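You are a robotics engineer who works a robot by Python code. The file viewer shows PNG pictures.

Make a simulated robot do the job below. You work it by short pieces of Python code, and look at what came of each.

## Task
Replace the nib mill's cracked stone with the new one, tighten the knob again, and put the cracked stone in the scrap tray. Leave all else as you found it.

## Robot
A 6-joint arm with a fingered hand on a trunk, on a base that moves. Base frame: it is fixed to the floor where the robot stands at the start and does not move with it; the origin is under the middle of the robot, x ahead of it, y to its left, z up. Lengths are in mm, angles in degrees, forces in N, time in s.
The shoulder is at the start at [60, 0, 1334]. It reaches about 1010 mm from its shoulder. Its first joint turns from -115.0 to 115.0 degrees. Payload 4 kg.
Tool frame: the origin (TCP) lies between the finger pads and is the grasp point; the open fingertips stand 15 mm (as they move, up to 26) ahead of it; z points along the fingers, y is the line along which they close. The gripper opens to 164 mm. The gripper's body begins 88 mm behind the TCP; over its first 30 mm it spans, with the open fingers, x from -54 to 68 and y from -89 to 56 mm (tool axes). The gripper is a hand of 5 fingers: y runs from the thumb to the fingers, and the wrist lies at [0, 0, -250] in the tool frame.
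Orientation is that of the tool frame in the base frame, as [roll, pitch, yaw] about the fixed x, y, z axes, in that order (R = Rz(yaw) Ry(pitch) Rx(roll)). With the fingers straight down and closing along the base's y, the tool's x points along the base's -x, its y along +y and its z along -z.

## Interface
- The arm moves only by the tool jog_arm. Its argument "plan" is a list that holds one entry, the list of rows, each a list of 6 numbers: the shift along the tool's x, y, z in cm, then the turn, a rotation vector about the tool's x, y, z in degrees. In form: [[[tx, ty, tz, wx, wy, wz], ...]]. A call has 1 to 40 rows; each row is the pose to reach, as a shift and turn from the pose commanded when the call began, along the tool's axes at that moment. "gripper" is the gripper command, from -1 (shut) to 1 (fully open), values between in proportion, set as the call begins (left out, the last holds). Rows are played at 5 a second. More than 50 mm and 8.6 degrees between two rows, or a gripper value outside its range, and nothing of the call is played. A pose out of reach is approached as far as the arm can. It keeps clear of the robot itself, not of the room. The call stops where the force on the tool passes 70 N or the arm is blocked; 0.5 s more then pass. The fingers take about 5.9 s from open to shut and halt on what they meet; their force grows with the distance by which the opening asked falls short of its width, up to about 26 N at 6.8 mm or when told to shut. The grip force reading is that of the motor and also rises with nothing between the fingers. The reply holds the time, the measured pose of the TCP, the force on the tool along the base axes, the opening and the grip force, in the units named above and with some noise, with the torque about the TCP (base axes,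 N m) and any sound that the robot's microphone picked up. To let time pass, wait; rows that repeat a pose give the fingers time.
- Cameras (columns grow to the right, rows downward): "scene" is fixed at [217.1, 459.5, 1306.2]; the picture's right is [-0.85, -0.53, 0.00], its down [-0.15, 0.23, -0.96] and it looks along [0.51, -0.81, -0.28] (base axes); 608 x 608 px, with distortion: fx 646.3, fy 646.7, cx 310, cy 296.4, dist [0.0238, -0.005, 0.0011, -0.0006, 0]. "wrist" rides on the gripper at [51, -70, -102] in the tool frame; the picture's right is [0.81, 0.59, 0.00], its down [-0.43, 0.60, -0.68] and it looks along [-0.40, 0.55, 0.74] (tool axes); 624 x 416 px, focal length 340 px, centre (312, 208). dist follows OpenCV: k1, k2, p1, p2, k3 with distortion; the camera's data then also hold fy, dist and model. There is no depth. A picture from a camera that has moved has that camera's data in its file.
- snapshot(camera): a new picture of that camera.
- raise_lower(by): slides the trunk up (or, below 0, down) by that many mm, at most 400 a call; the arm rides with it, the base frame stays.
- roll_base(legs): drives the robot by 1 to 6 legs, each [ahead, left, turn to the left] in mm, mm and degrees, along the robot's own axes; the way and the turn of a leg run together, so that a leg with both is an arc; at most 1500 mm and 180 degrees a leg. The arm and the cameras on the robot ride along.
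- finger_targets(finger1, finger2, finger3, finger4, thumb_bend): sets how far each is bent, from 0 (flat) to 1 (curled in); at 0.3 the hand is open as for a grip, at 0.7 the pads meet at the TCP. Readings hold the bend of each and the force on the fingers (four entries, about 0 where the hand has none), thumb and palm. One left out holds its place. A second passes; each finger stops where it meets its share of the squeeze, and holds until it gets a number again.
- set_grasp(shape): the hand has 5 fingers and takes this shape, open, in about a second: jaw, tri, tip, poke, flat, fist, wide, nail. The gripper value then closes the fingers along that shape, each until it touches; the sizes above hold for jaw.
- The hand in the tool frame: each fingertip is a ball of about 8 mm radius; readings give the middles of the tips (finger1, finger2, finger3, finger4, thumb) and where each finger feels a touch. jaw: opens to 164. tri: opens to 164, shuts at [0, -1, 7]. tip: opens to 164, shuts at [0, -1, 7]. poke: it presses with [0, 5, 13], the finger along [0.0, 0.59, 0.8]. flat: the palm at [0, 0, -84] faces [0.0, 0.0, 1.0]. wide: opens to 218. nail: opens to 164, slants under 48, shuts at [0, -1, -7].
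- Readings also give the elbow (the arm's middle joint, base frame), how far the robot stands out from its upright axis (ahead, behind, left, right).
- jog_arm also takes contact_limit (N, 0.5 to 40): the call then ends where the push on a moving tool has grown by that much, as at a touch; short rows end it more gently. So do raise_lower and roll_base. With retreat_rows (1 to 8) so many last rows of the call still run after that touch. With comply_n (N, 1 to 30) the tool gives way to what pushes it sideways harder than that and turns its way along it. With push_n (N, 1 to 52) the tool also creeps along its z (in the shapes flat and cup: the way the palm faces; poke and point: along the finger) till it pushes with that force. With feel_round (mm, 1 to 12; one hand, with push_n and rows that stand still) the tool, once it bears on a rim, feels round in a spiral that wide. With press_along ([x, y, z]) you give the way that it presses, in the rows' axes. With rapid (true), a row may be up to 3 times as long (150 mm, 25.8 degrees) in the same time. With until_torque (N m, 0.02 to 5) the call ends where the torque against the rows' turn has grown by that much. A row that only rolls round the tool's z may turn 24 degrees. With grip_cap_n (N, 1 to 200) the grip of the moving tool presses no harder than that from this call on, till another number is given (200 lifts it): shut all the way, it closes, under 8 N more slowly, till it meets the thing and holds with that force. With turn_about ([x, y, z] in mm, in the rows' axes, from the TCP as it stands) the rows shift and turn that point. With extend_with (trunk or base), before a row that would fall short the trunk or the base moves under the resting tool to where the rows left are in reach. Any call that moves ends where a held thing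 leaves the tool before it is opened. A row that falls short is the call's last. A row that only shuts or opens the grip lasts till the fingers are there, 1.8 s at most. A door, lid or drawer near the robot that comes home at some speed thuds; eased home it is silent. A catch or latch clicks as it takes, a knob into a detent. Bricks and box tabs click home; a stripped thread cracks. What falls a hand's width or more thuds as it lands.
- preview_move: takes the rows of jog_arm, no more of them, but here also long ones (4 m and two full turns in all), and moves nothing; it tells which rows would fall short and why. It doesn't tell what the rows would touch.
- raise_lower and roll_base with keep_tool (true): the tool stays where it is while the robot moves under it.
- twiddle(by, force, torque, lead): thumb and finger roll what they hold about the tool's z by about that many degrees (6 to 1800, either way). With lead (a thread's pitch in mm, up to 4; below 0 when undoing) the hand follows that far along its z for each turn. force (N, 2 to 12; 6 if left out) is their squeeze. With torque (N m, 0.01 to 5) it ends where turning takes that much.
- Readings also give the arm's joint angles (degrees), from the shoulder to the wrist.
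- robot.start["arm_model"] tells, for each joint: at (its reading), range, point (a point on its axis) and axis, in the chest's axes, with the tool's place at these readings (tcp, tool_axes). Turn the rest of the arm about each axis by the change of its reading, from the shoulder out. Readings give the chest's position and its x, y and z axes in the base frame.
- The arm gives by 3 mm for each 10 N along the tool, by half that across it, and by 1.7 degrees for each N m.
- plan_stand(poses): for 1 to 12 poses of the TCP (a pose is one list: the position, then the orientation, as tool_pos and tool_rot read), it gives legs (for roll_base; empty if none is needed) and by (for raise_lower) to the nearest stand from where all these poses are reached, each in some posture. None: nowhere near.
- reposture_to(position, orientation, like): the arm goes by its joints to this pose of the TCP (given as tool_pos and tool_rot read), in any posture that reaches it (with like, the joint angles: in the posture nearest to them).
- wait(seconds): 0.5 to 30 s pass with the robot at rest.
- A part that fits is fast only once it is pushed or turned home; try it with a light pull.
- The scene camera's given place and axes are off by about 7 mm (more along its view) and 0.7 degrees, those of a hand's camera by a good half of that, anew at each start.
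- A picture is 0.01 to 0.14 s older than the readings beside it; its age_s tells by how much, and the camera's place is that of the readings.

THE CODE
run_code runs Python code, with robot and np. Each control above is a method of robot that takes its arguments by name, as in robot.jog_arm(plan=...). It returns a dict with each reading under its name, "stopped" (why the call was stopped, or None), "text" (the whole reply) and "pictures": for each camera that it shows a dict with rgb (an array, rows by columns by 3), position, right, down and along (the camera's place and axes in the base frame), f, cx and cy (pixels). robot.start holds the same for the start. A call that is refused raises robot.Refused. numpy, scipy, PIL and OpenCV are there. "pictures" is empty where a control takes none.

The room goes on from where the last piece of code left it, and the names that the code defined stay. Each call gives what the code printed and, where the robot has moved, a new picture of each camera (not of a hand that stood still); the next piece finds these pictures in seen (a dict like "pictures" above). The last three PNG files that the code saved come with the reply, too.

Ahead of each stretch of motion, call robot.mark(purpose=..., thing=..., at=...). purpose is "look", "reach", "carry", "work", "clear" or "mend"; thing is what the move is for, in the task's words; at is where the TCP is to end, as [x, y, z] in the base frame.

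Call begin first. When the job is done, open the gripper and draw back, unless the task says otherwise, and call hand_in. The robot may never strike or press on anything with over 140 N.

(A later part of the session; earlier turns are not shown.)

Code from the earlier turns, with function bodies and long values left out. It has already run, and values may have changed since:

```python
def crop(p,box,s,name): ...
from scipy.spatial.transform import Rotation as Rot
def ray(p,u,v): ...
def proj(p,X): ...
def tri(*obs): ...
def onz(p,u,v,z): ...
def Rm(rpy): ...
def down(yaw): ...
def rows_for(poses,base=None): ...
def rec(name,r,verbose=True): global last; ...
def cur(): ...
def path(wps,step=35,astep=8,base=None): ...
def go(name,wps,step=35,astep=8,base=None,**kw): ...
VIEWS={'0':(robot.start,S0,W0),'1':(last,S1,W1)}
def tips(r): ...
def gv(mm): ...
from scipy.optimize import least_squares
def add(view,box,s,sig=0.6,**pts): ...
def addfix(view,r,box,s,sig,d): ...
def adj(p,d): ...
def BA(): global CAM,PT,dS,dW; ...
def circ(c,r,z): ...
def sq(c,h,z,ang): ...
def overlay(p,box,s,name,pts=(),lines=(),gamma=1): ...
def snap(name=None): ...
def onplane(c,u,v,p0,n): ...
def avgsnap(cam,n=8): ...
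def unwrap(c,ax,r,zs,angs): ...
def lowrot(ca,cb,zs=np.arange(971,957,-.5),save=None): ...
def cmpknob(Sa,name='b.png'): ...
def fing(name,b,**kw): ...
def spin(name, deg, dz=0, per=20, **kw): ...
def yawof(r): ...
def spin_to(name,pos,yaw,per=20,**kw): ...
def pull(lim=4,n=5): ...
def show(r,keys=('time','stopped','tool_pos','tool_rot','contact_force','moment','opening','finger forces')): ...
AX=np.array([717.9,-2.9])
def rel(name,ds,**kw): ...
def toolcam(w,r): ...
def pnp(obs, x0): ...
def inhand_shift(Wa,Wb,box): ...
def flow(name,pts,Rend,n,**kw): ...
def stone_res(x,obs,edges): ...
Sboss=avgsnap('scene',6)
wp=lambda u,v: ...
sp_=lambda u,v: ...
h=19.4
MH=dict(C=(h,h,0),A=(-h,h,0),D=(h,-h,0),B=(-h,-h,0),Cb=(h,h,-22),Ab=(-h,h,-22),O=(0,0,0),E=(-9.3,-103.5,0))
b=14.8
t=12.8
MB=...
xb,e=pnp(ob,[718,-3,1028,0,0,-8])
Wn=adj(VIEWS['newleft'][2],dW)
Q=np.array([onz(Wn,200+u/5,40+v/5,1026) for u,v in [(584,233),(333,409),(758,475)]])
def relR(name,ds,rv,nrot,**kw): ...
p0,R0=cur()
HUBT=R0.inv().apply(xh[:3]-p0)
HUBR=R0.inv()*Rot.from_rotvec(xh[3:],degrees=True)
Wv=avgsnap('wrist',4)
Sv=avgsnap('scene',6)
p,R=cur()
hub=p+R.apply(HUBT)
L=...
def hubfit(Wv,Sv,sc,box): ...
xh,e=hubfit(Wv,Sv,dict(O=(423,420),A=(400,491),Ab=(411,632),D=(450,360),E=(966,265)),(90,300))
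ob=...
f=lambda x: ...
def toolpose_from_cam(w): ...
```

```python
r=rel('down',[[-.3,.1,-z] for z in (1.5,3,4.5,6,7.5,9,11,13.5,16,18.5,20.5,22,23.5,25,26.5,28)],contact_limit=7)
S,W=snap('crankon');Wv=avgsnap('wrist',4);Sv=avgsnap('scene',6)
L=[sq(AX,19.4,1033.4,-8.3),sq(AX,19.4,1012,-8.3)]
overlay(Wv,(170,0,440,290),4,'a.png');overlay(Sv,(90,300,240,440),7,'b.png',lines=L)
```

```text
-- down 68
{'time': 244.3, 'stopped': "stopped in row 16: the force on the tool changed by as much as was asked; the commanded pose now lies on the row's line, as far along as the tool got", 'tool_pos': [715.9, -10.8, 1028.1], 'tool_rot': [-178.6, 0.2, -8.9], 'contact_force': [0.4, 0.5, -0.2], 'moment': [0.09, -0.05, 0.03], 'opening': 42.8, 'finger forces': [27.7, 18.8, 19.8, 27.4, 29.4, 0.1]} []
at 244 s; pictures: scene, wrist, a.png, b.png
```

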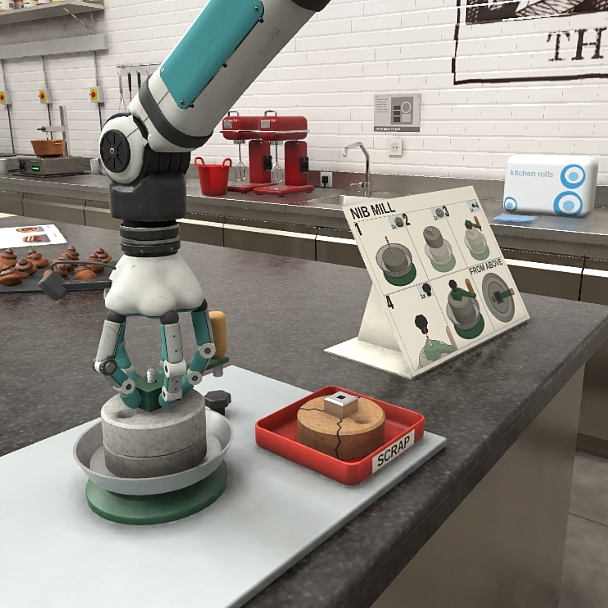

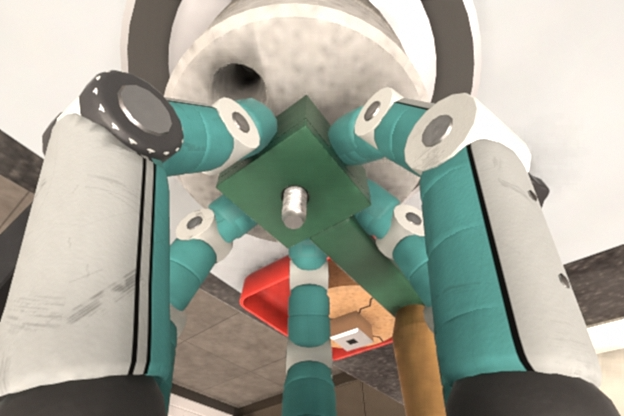

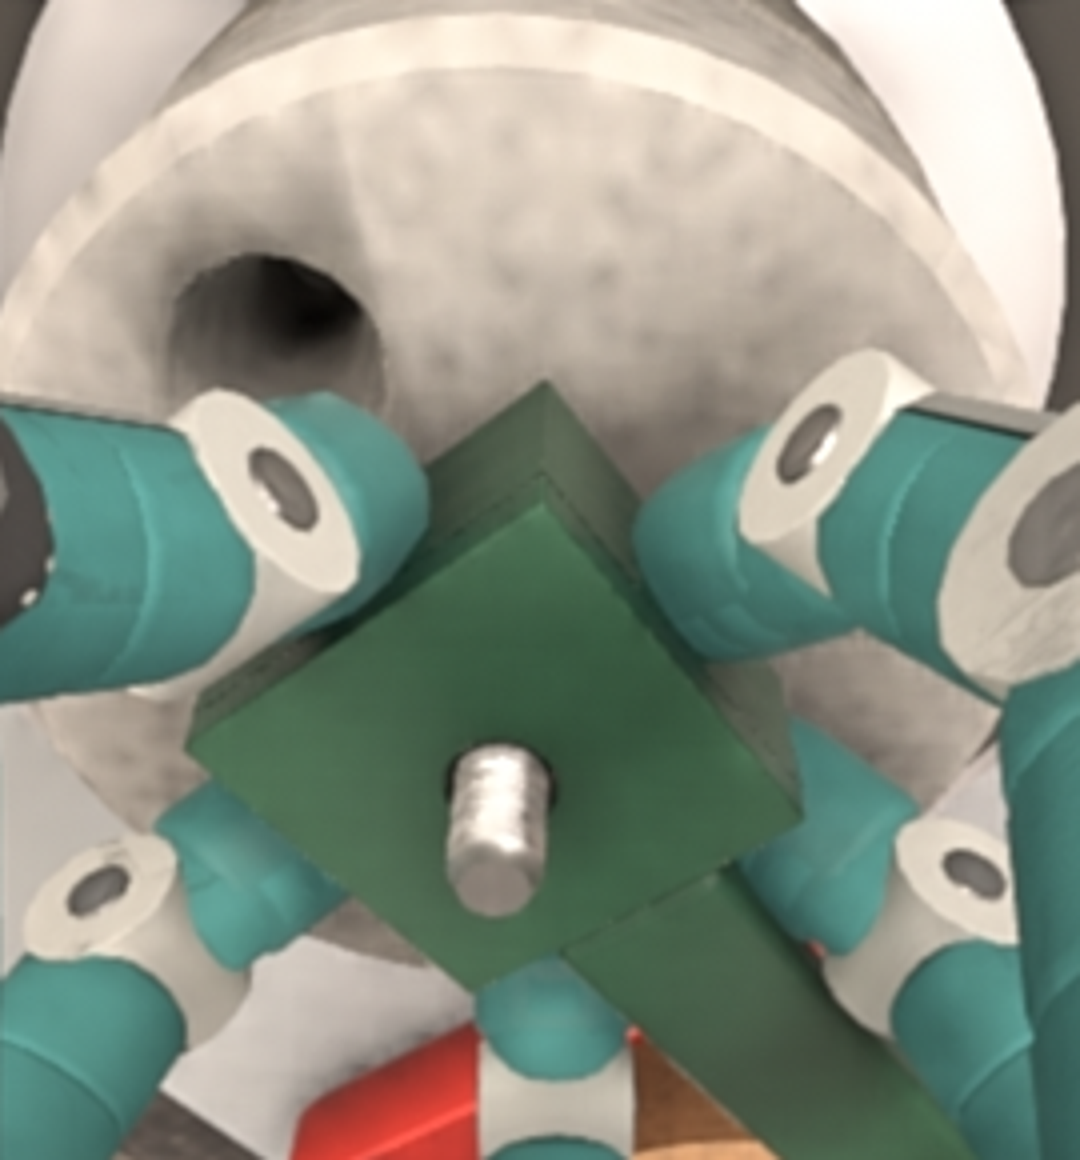

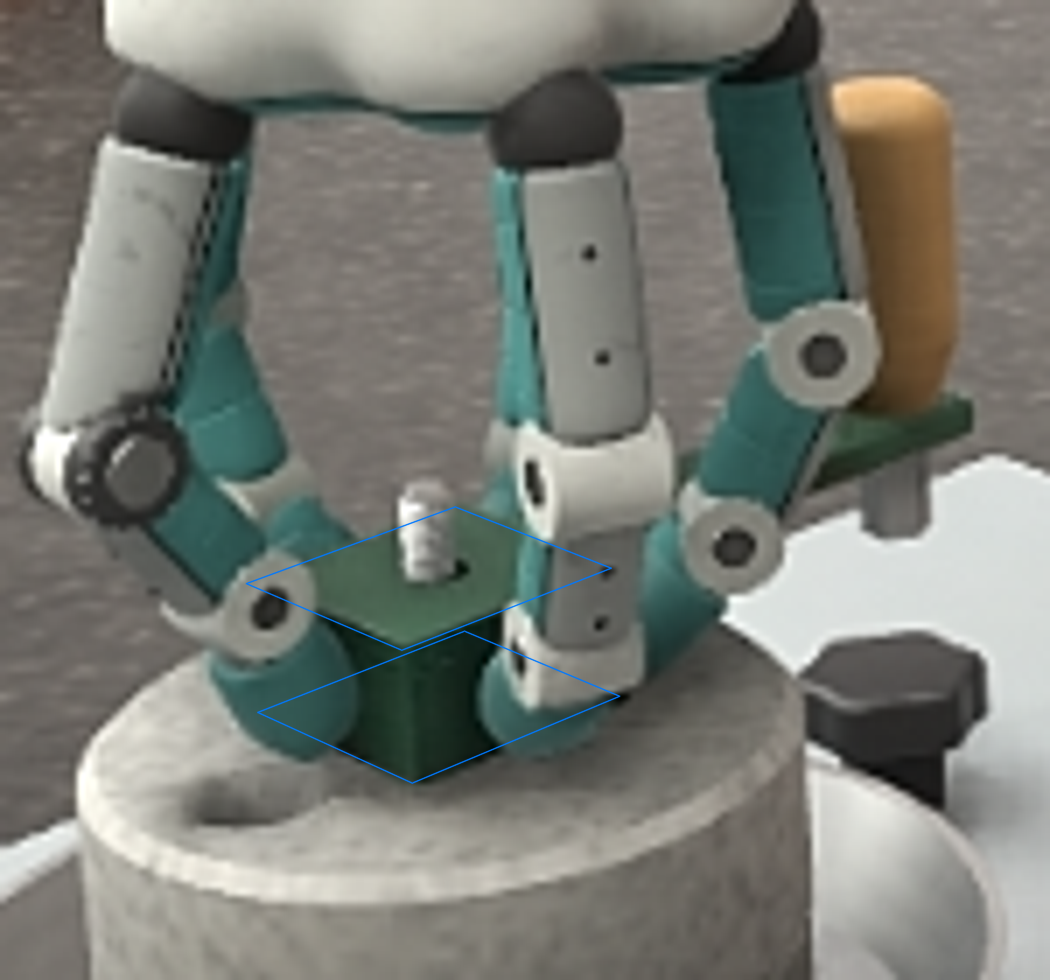

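```python
robot.mark(purpose='clear',thing='crank',at=[717,-9,1100])
r=rel('open',[[0,0,0]]*2,gripper=gv(66));print(r['fingertips'])
if r['opening']<60: r=rec('w',robot.wait(seconds=0.5))
r=flow('up',[[716.5,-8,1055],[717,-8,1100]],down(-8.5),7)
S,W=snap('crankleft2');crop(W,(200,40,420,260),4.5,'a.png');overlay(avgsnap('scene',4),(90,300,240,440),7,'b.png',lines=L)
KN=np.array([771.9,-170.9])
robot.mark(purpose='reach',thing='knob',at=[*KN,940])
r=go('toknob',[([725,-25,1125],down(25)),([765,-130,1128],down(95)),([778,-176,1095],down(135)),([775,-174,1040],down(160)),([*KN,1000],down(165),20)],gripper=gv(48))
S,W=snap('overknob');overlay(W,(220,20,400,200),5,'c.png',lines=[circ(KN,18.3,939)],gamma=.7)
```

```text
-- open 69
{'time': 246.2, 'stopped': None, 'tool_pos': [715.5, -11.0, 1027.9], 'tool_rot': [-178.8, 0.2, -8.7], 'contact_force': [-0.2, 0.3, 0.2], 'moment': [-0.01, 0.02, 0.03], 'opening': 67.9, 'finger forces': [0.0, 0.0, 0.0, 0.0, 0.1, 0.0]} []
[[39.3, -13.0, 6.4], [24.8, 34.1, 6.1], [-23.9, 34.1, 6.0], [-39.0, -13.3, 7.5], [0.4, -41.6, 6.3]]
-- up 70
{'time': 248.0, 'stopped': None, 'tool_pos': [717.1, -7.5, 1101.0], 'tool_rot': [180.0, -0.3, -8.7], 'contact_force': [-0.4, -1.0, -0.6], 'moment': [0.0, -0.02, -0.01], 'opening': 67.9, 'finger forces': [0.1, 0.0, 0.1, 0.0, 0.1, 0.1]} []
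-- toknob 71
{'time': 253.7, 'stopped': None, 'tool_pos': [772.4, -172.5, 997.6], 'tool_rot': [179.7, -0.5, 164.9], 'contact_force': [1.3, 0.1, 0.2], 'moment': [-0.01, -0.03, 0.0], 'opening': 47.7, 'finger forces': [0.0, 0.0, 0.1, 0.0, 0.0, 0.1]} []
at 254 s; pictures: scene, wrist, a.png, b.png, c.png
```

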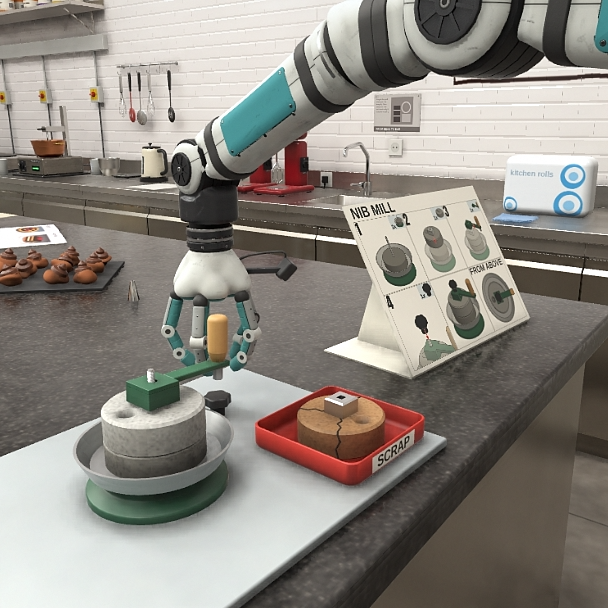

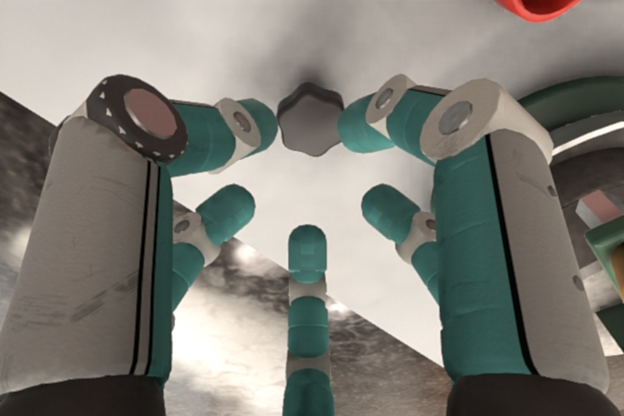

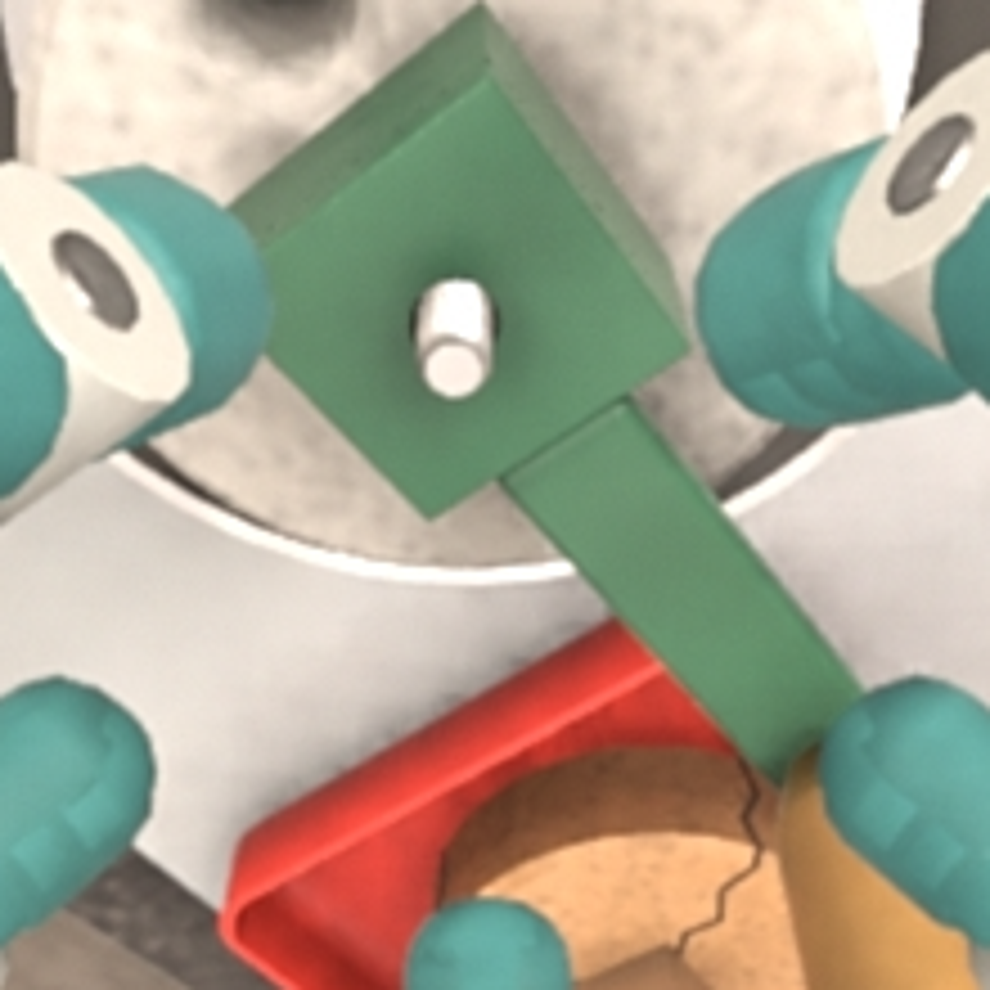

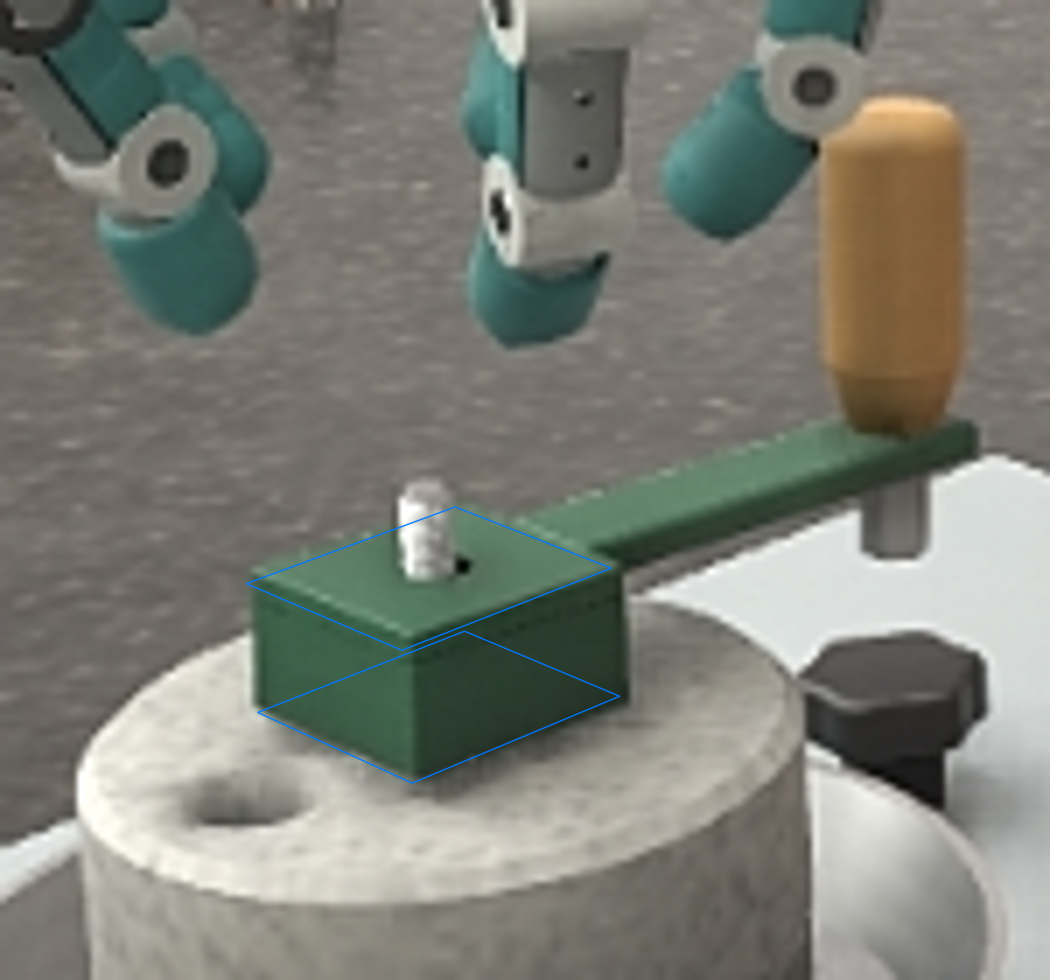

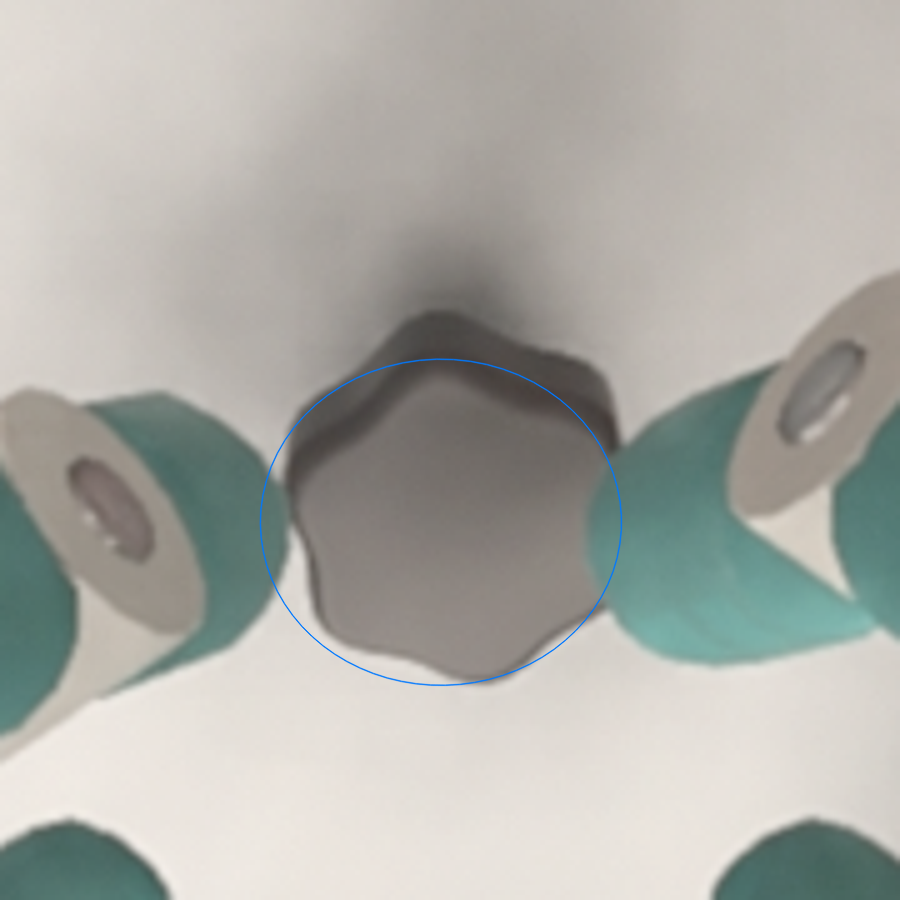

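```python
print(onz(W,220+460/5,20+525/5,938.6))
KN=np.array([771.2,-169.9])
r=flow('atknob',[[*KN,965],[*KN,940.5]],down(165),8)
r=rec('grip',robot.jog_arm(plan=[[[0]*6]*4],gripper=-1,grip_cap_n=12));print(r['text'])
S,W=snap('knobgrip2');p,R=cur();overlay(W,(220,90,400,270),5,'c.png',lines=[circ(p,18.3,938.6)],gamma=.7)
```

```text
[ 770.1 -169.8  938.6]
-- atknob 72
{'time': 256.1, 'stopped': None, 'tool_pos': [771.3, -169.6, 941.1], 'tool_rot': [-179.9, -0.1, 164.8], 'contact_force': [-0.2, -0.8, 0.7], 'moment': [-0.01, 0.02, 0.0], 'opening': 47.7, 'finger forces': [0.0, 0.1, 0.0, 0.1, 0.1, 0.0]} []
-- grip 73
{'time': 258.1, 'stopped': None, 'tool_pos': [771.3, -169.6, 941.0], 'tool_rot': [-179.9, -0.1, 164.8], 'contact_force': [0.1, -0.1, -0.2], 'moment': [-0.02, -0.01, 0.0], 'opening': 29.5, 'finger forces': [10.6, 11.4, 10.9, 11.1, 11.5, 0.0]} []
time: 258.1
tool_pos: [771.3, -169.6, 941.0]
tool_rot: [-179.9, -0.1, 164.8]
contact_force: [0.1, -0.1, -0.2]
mean force: [0.21, 0.03, 0.3]
moment: [-0.02, -0.01, 0.0]
opening: 29.5
grip_force: 12.1
shape: jaw
bend: [0.63, 0.63, 0.63, 0.63, 0.62]
finger forces: [10.6, 11.4, 10.9, 11.1, 11.5, 0.0]
fingertips: [[20.5, -7.0, 7.5], [12.8, 18.2, 7.8], [-13.8, 17.4, 7.1], [-21.3, -6.5, 7.0], [0.7, -23.6, 5.7]]
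touch: [[16.0, -4.6, 6.9], [9.8, 14.1, 7.0], [-10.7, 13.7, 7.1], [-17.1, -5.0, 6.4], [0.1, -18.4, 7.7]]
joint angles: [13.4, 80.8, 0.0, 37.6, -0.1, 61.5, -88.2]
elbow: [406.6, -80.0, 1350.9]
joints allow a turn about the tool's z of: [260.0, -80.0]
trunk travel left (down, up): [-862.0, 128.0]
robot x, y, heading: [0.4, -5.8, 0.1]
stands out: [831.0, 308.0, 308.0, 308.0]
chest position: [3.6, 0.2, 1333.5]
chest axes: [[1.0, 0.0, -0.0025], [0.0, 1.0, -0.0001], [0.0025, 0.0001, 1.0]]
at 258 s; pictures: scene, wrist, c.png
```

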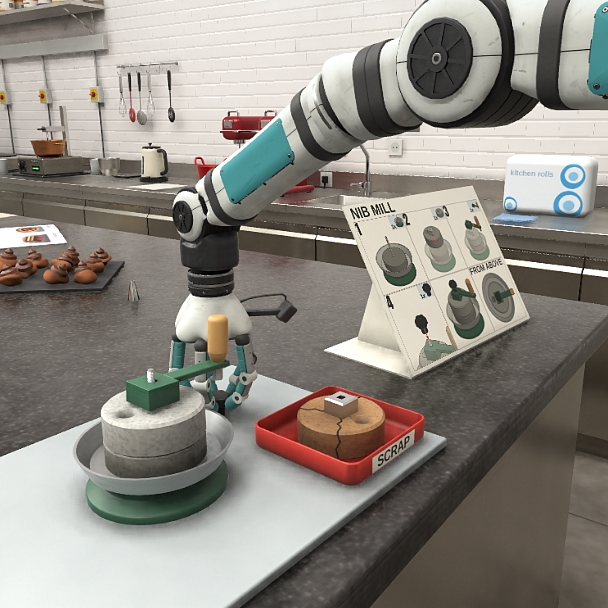

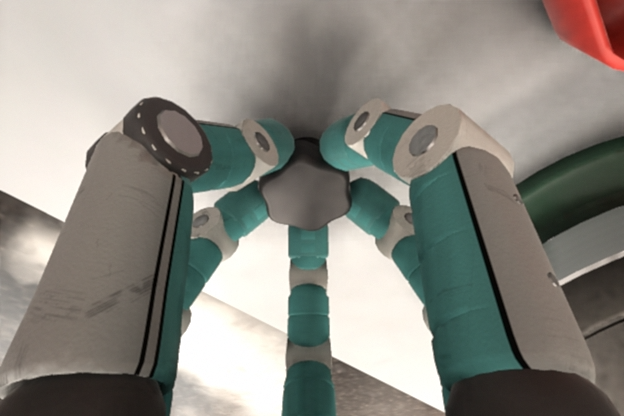

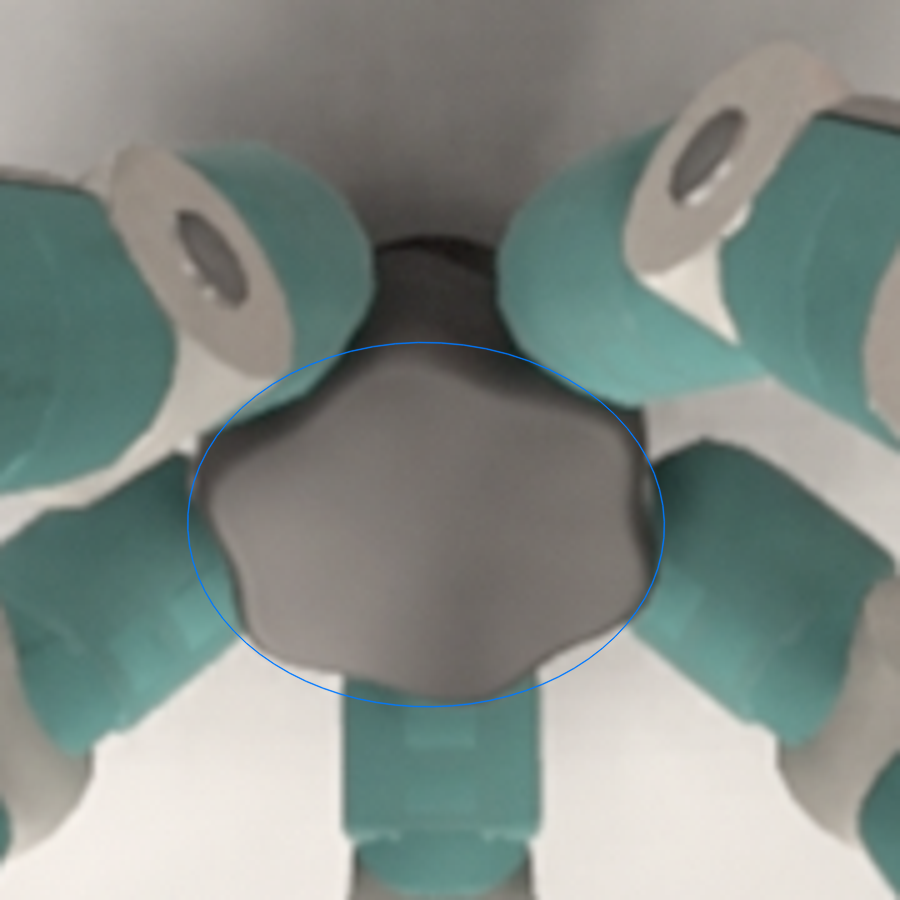

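```python
AX=np.array([717.7,-3.1])
robot.mark(purpose='carry',thing='knob',at=[*AX,1069])
r=flow('knobover',[[774,-173,1000],[776,-170,1080],[760,-105,1132],[728,-28,1125],[*AX,1104]],down(250),20)
S,W=snap('knobover');Wv=avgsnap('wrist',4);Sv=avgsnap('scene',6)
print(toolpose_from_cam(VIEWS['knobover'][2]))
p,R=cur()
overlay(Sv,(100,300,200,420),9,'a.png',lines=[circ(p,9.5,p[2]-30),circ(AX,4,1034),circ(AX,3,1047.5)],gamma=.7)
overlay(Wv,(220,40,400,250),5,'b.png',lines=[circ(p,18.3,p[2]-2.4),circ(p,9.5,p[2]-30),circ(AX,3,1047.5)],gamma=.7)
```

```text
-- knobover 74
{'time': 263.3, 'stopped': None, 'tool_pos': [715.3, -0.8, 1103.7], 'tool_rot': [-179.6, -0.1, -109.7], 'contact_force': [0.0, -0.1, -1.2], 'moment': [0.02, 0.01, -0.01], 'opening': 29.4, 'finger forces': [10.1, 11.3, 10.7, 11.2, 11.3, 0.0]} []
(array([ 715.2,   -3. , 1104.7]), array([-1.798e+02, -1.000e-01, -1.096e+02]))
at 263 s; pictures: scene, wrist, a.png, b.png
```

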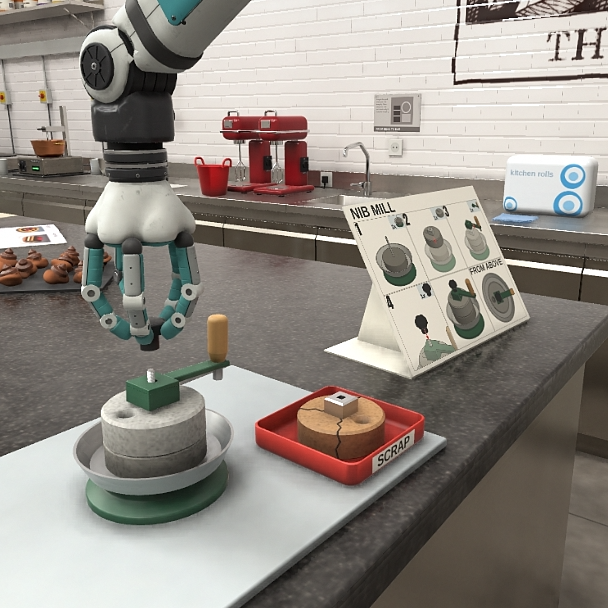

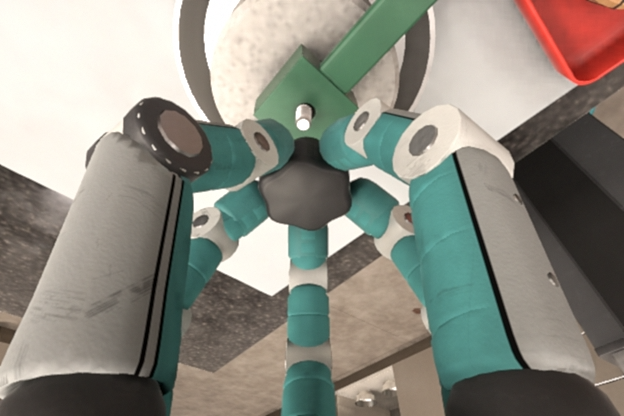

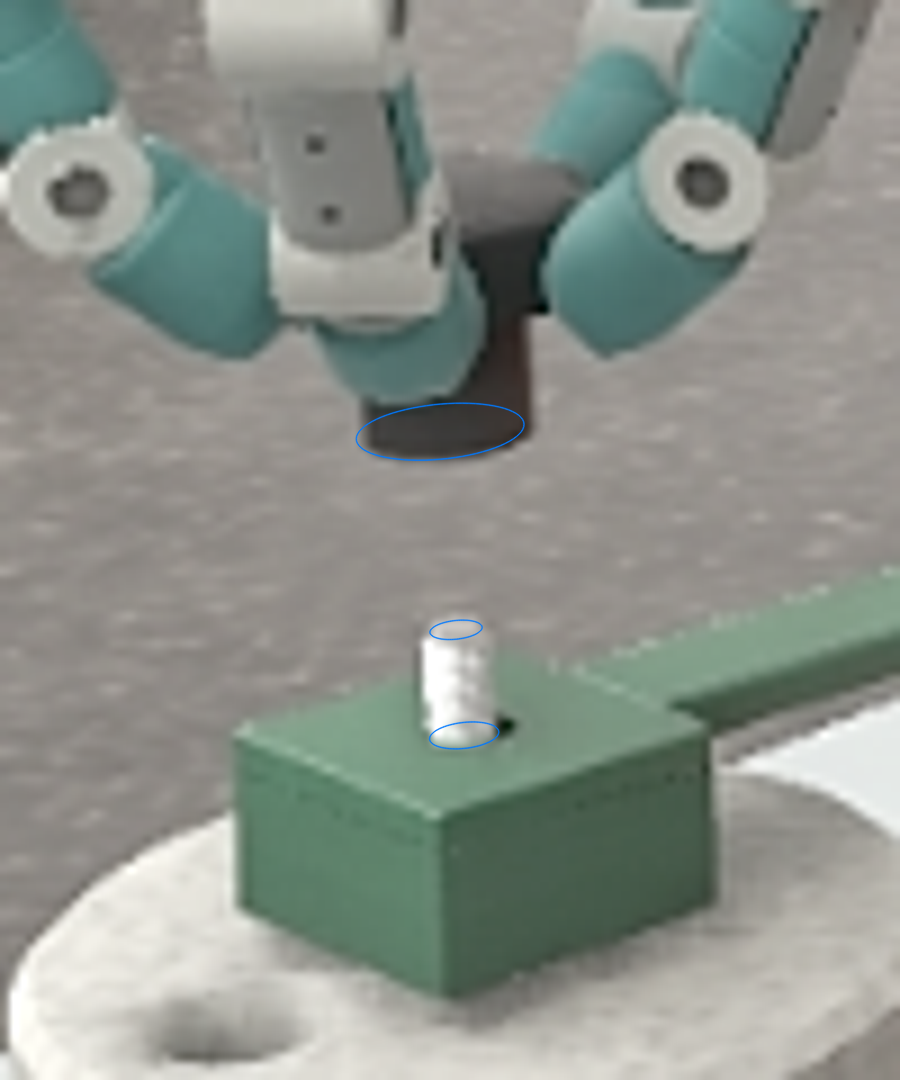

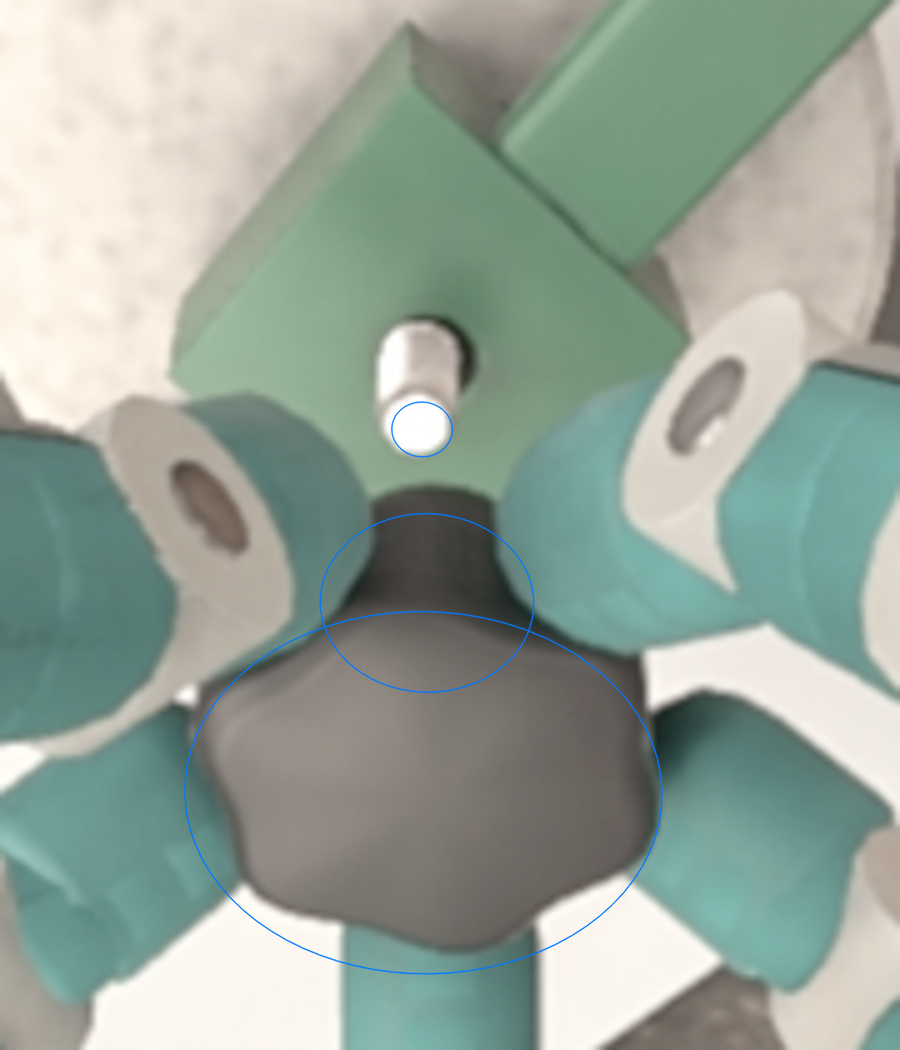

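```python
def knobfit(Wv,Sv,su):
    def f(x):
        uv=proj(Wv,circ(x,9.5,x[2]));c=proj(Wv,x)[0]
        return np.r_[proj(Sv,x)[0]-su,c[0]-(220+430/5),uv[:,1].min()-(40+485/5)]
    s=least_squares(f,[717,-3,1070]);return s.x.round(2),s.fun.round(2)
kb,e=knobfit(Wv,Sv,(100+450/9,300+432/9));print(kb,e)
SP,e=tri((Wv,220+418/5,40+428/5),(Sv,100+455/9,300+628/9));print(SP,e)
d=SP-kb;print(d)
r=rel('down',[[d[0],d[1],(d[2]+5)*f] for f in (.2,.5,.75,.92,1,1)])
S,W=snap('knobover2');Wv=avgsnap('wrist',4);Sv=avgsnap('scene',6)
p=toolpose_from_cam(VIEWS['knobover2'][2]);print(p)
kp=kb+p[0]-toolpose_from_cam(VIEWS['knobover'][2])[0];print(kp)
L=[circ(kp,9.5,kp[2]),circ(SP,4,1034),circ(SP,3,SP[2])]
overlay(Sv,(110,325,190,415),12,'a.png',lines=L,gamma=.7)
overlay(Wv,(220,40,400,250),5,'b.png',lines=L,gamma=.7)
```

```text
[ 716.22   -2.82 1072.75] [-0.28 -0.01  0.12 -0.02]
[ 718.    -3.2 1047.6] [0.1, 0.1]
[  1.78  -0.38 -25.15]
-- down 75
{'time': 264.7, 'stopped': None, 'tool_pos': [716.3, -1.9, 1084.1], 'tool_rot': [-179.6, -0.1, -109.7], 'contact_force': [0.1, 0.6, -1.0], 'moment': [-0.01, 0.01, 0.01], 'opening': 29.3, 'finger forces': [10.8, 11.4, 10.8, 11.0, 11.7, 0.0]} []
(array([ 715.9,   -2.9, 1084.4]), array([-179.7,   -0. , -109.7]))
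[ 716.92   -2.72 1052.45]
at 265 s; pictures: scene, wrist, a.png, b.png
```

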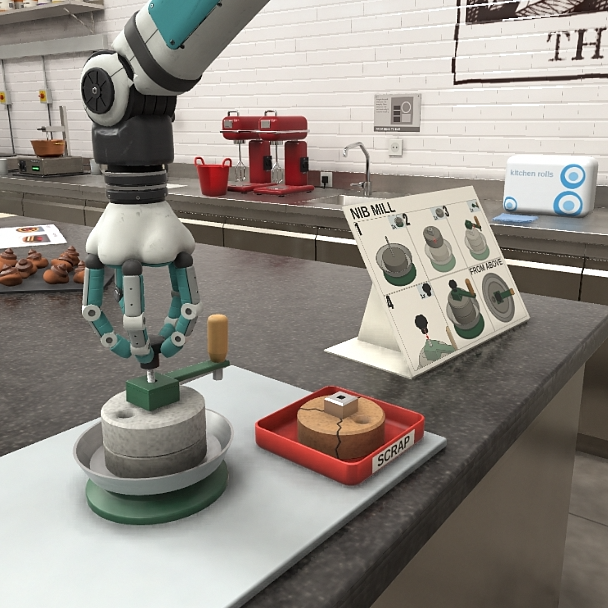

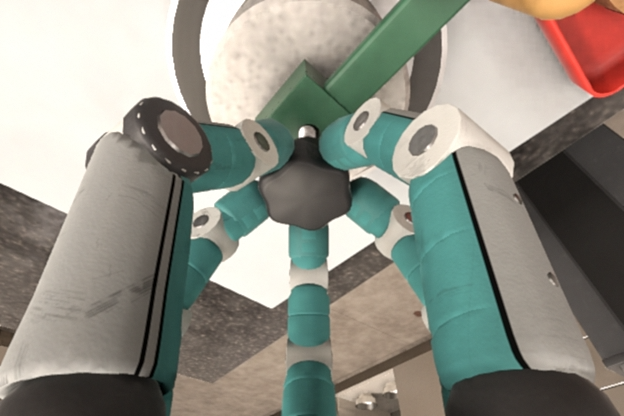

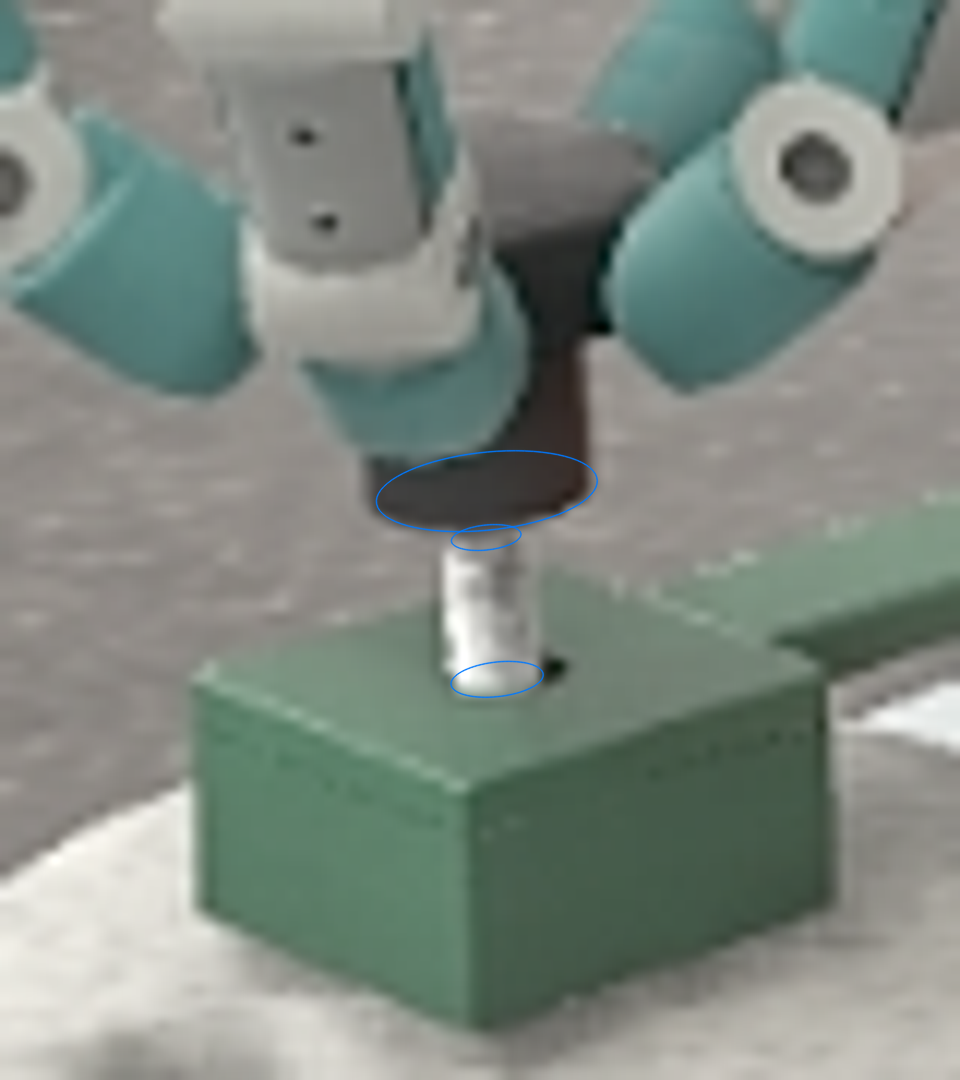

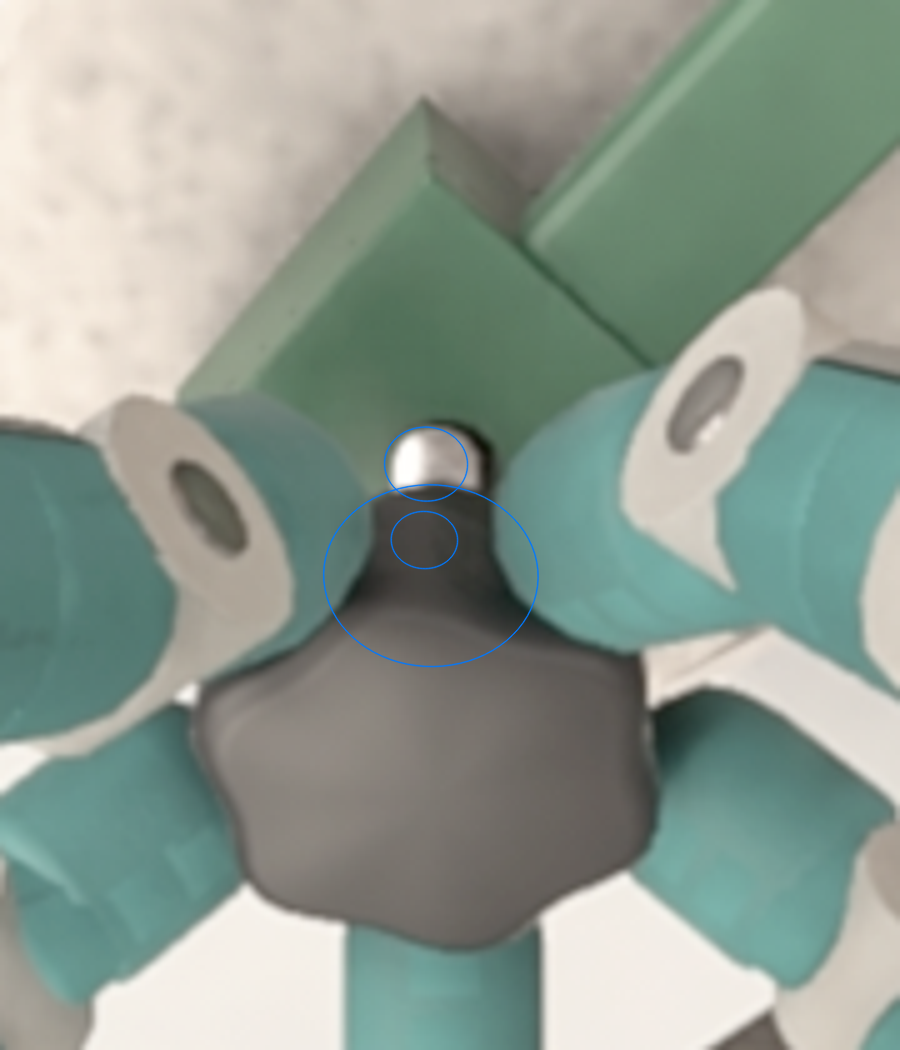

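```python
r=rel('down',[[0,-.3,-z] for z in (1.5,3,4,5,6,7,8.5,10,11.5,13,14,15,16,17,18)],contact_limit=4)
S,W=snap('knobon');Sv=avgsnap('scene',6);print(toolpose_from_cam(VIEWS['knobon'][2]))
cmpknob(Sv)
overlay(W,(220,40,400,250),5,'a.png',gamma=.7)
```

```text
-- down 76
{'time': 268.1, 'stopped': "stopped in row 15: the force on the tool changed by as much as was asked; the commanded pose now lies on the row's line, as far along as the tool got", 'tool_pos': [717.0, -2.3, 1069.8], 'tool_rot': [-179.6, 0.1, -109.9], 'contact_force': [0.4, -0.3, 1.3], 'moment': [0.0, -0.06, -0.01], 'opening': 29.3, 'finger forces': [10.4, 11.4, 11.2, 12.9, 12.2, 0.0]} []
(array([ 715.9,   -3. , 1070.6]), array([-1.796e+02,  1.000e-01, -1.097e+02]))
at 268 s; pictures: scene, wrist, b.png, a.png
```

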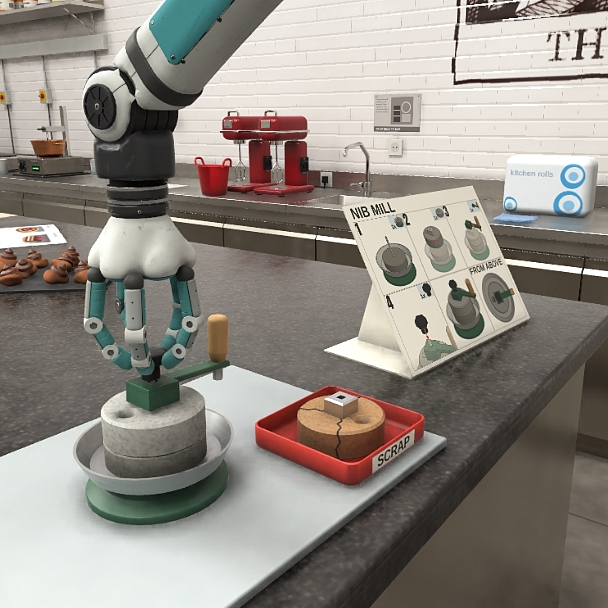

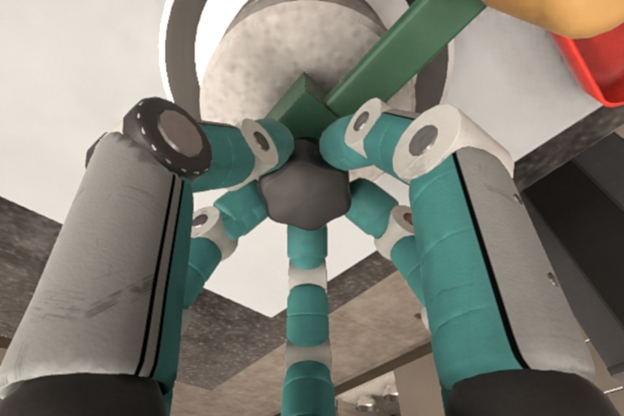

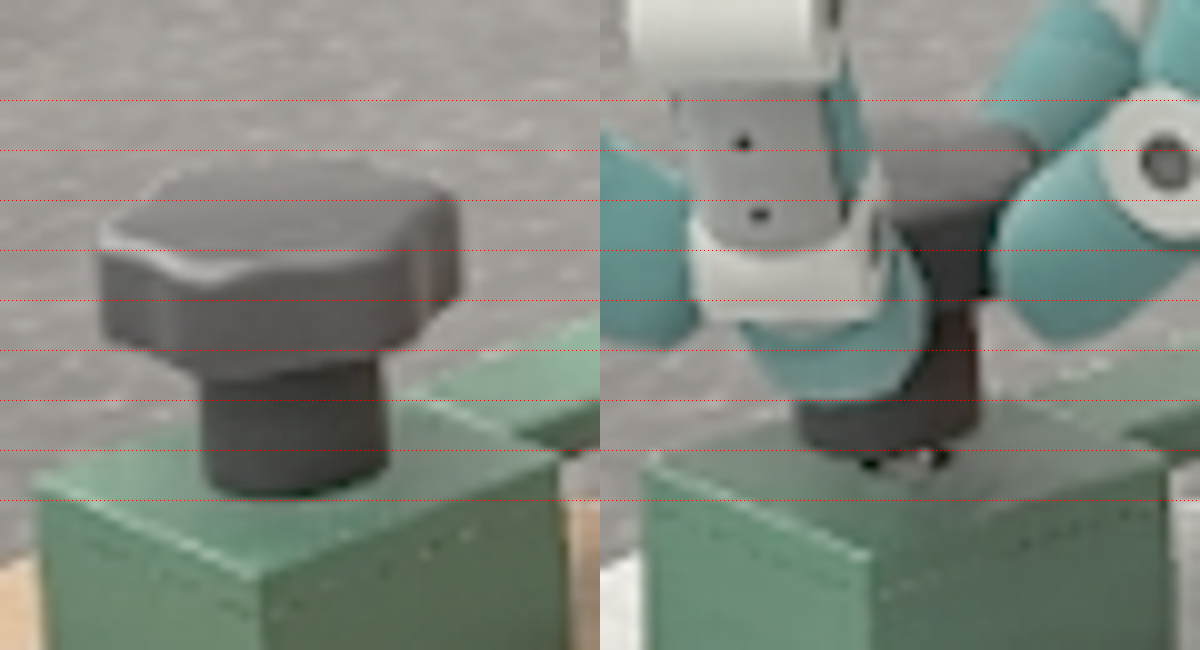

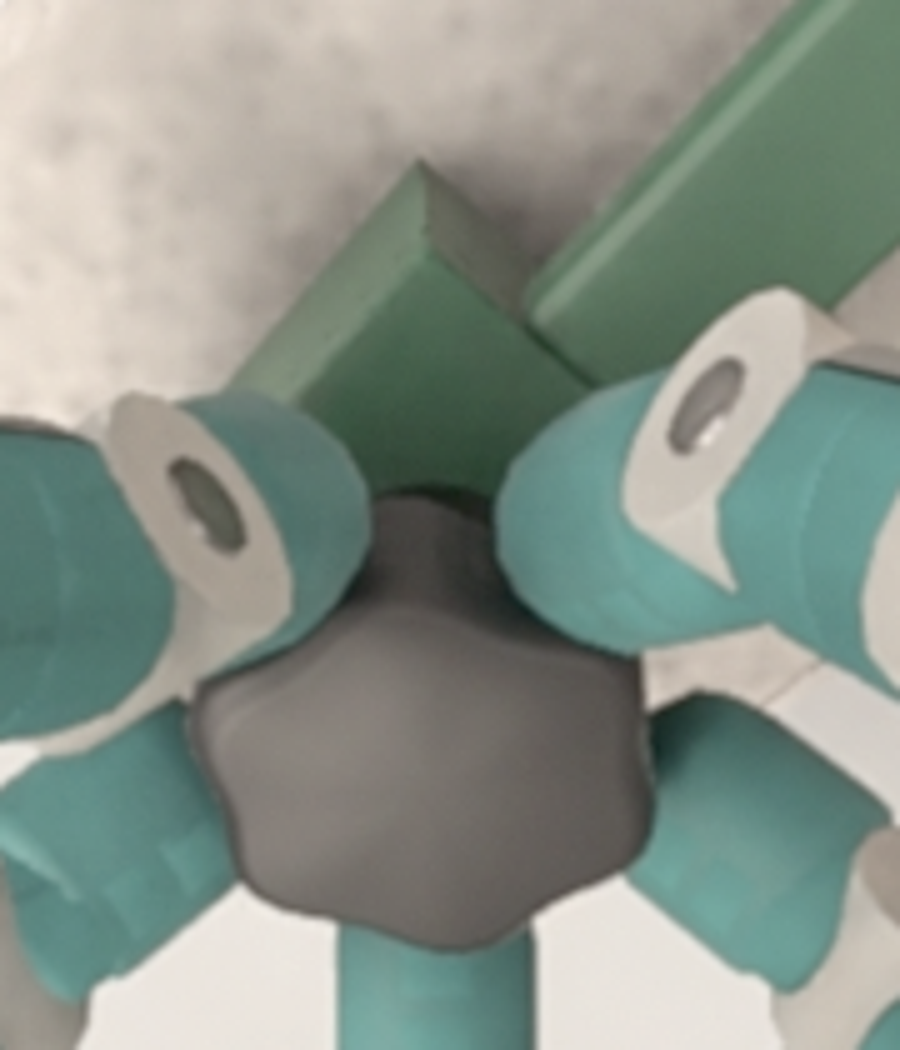

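```python
robot.mark(purpose='work',thing='knob',at=[717.5,-2.7,1064.5])
rows=[[0,0,(0.6+1.05*i/20)/10,0,0,15*i] for i in range(1,21)]
r=rec('screw',robot.jog_arm(plan=[rows],turn_about=[-0.4,-0.8,0],until_torque=0.3));print(r['text'])
S,W=snap('screw1');Sv=avgsnap('scene',6);cmpknob(Sv)
```

```text
-- screw 77
{'time': 272.5, 'stopped': None, 'tool_pos': [718.2, -2.6, 1067.6], 'tool_rot': [179.9, -0.1, -49.9], 'contact_force': [3.2, 0.4, 2.0], 'moment': [0.02, -0.04, 0.05], 'opening': 29.6, 'finger forces': [11.9, 10.9, 10.2, 12.2, 13.6, 0.0]} []
time: 272.5
tool_pos: [718.2, -2.6, 1067.6]
tool_rot: [179.9, -0.1, -49.9]
contact_force: [3.2, 0.4, 2.0]
moment: [0.02, -0.04, 0.05]
opening: 29.6
grip_force: 12.0
shape: jaw
bend: [0.63, 0.63, 0.63, 0.63, 0.62]
finger forces: [11.9, 10.9, 10.2, 12.2, 13.6, 0.0]
fingertips: [[20.5, -7.0, 7.5], [12.8, 18.2, 7.8], [-12.3, 18.0, 6.8], [-21.3, -6.5, 7.0], [0.7, -23.6, 5.7]]
touch: [[16.4, -5.7, 6.8], [10.2, 14.7, 7.4], [-9.7, 14.2, 7.5], [-16.9, -6.0, 7.3], [0.3, -18.5, 6.2]]
joint angles: [0.3, 51.9, 0.0, 73.2, -0.2, 54.7, 139.7]
elbow: [361.5, -4.2, 1520.0]
joints allow a turn about the tool's z of: [30.0, -310.0]
trunk travel left (down, up): [-862.0, 128.0]
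robot x, y, heading: [0.4, -5.8, 0.1]
stands out: [835.0, 308.0, 308.0, 308.0]
chest position: [3.0, 1.3, 1333.8]
chest axes: [[1.0, 0.0, -0.0025], [0.0, 1.0, -0.0009], [0.0025, 0.0009, 1.0]]
at 272 s; pictures: scene, wrist, b.png
```

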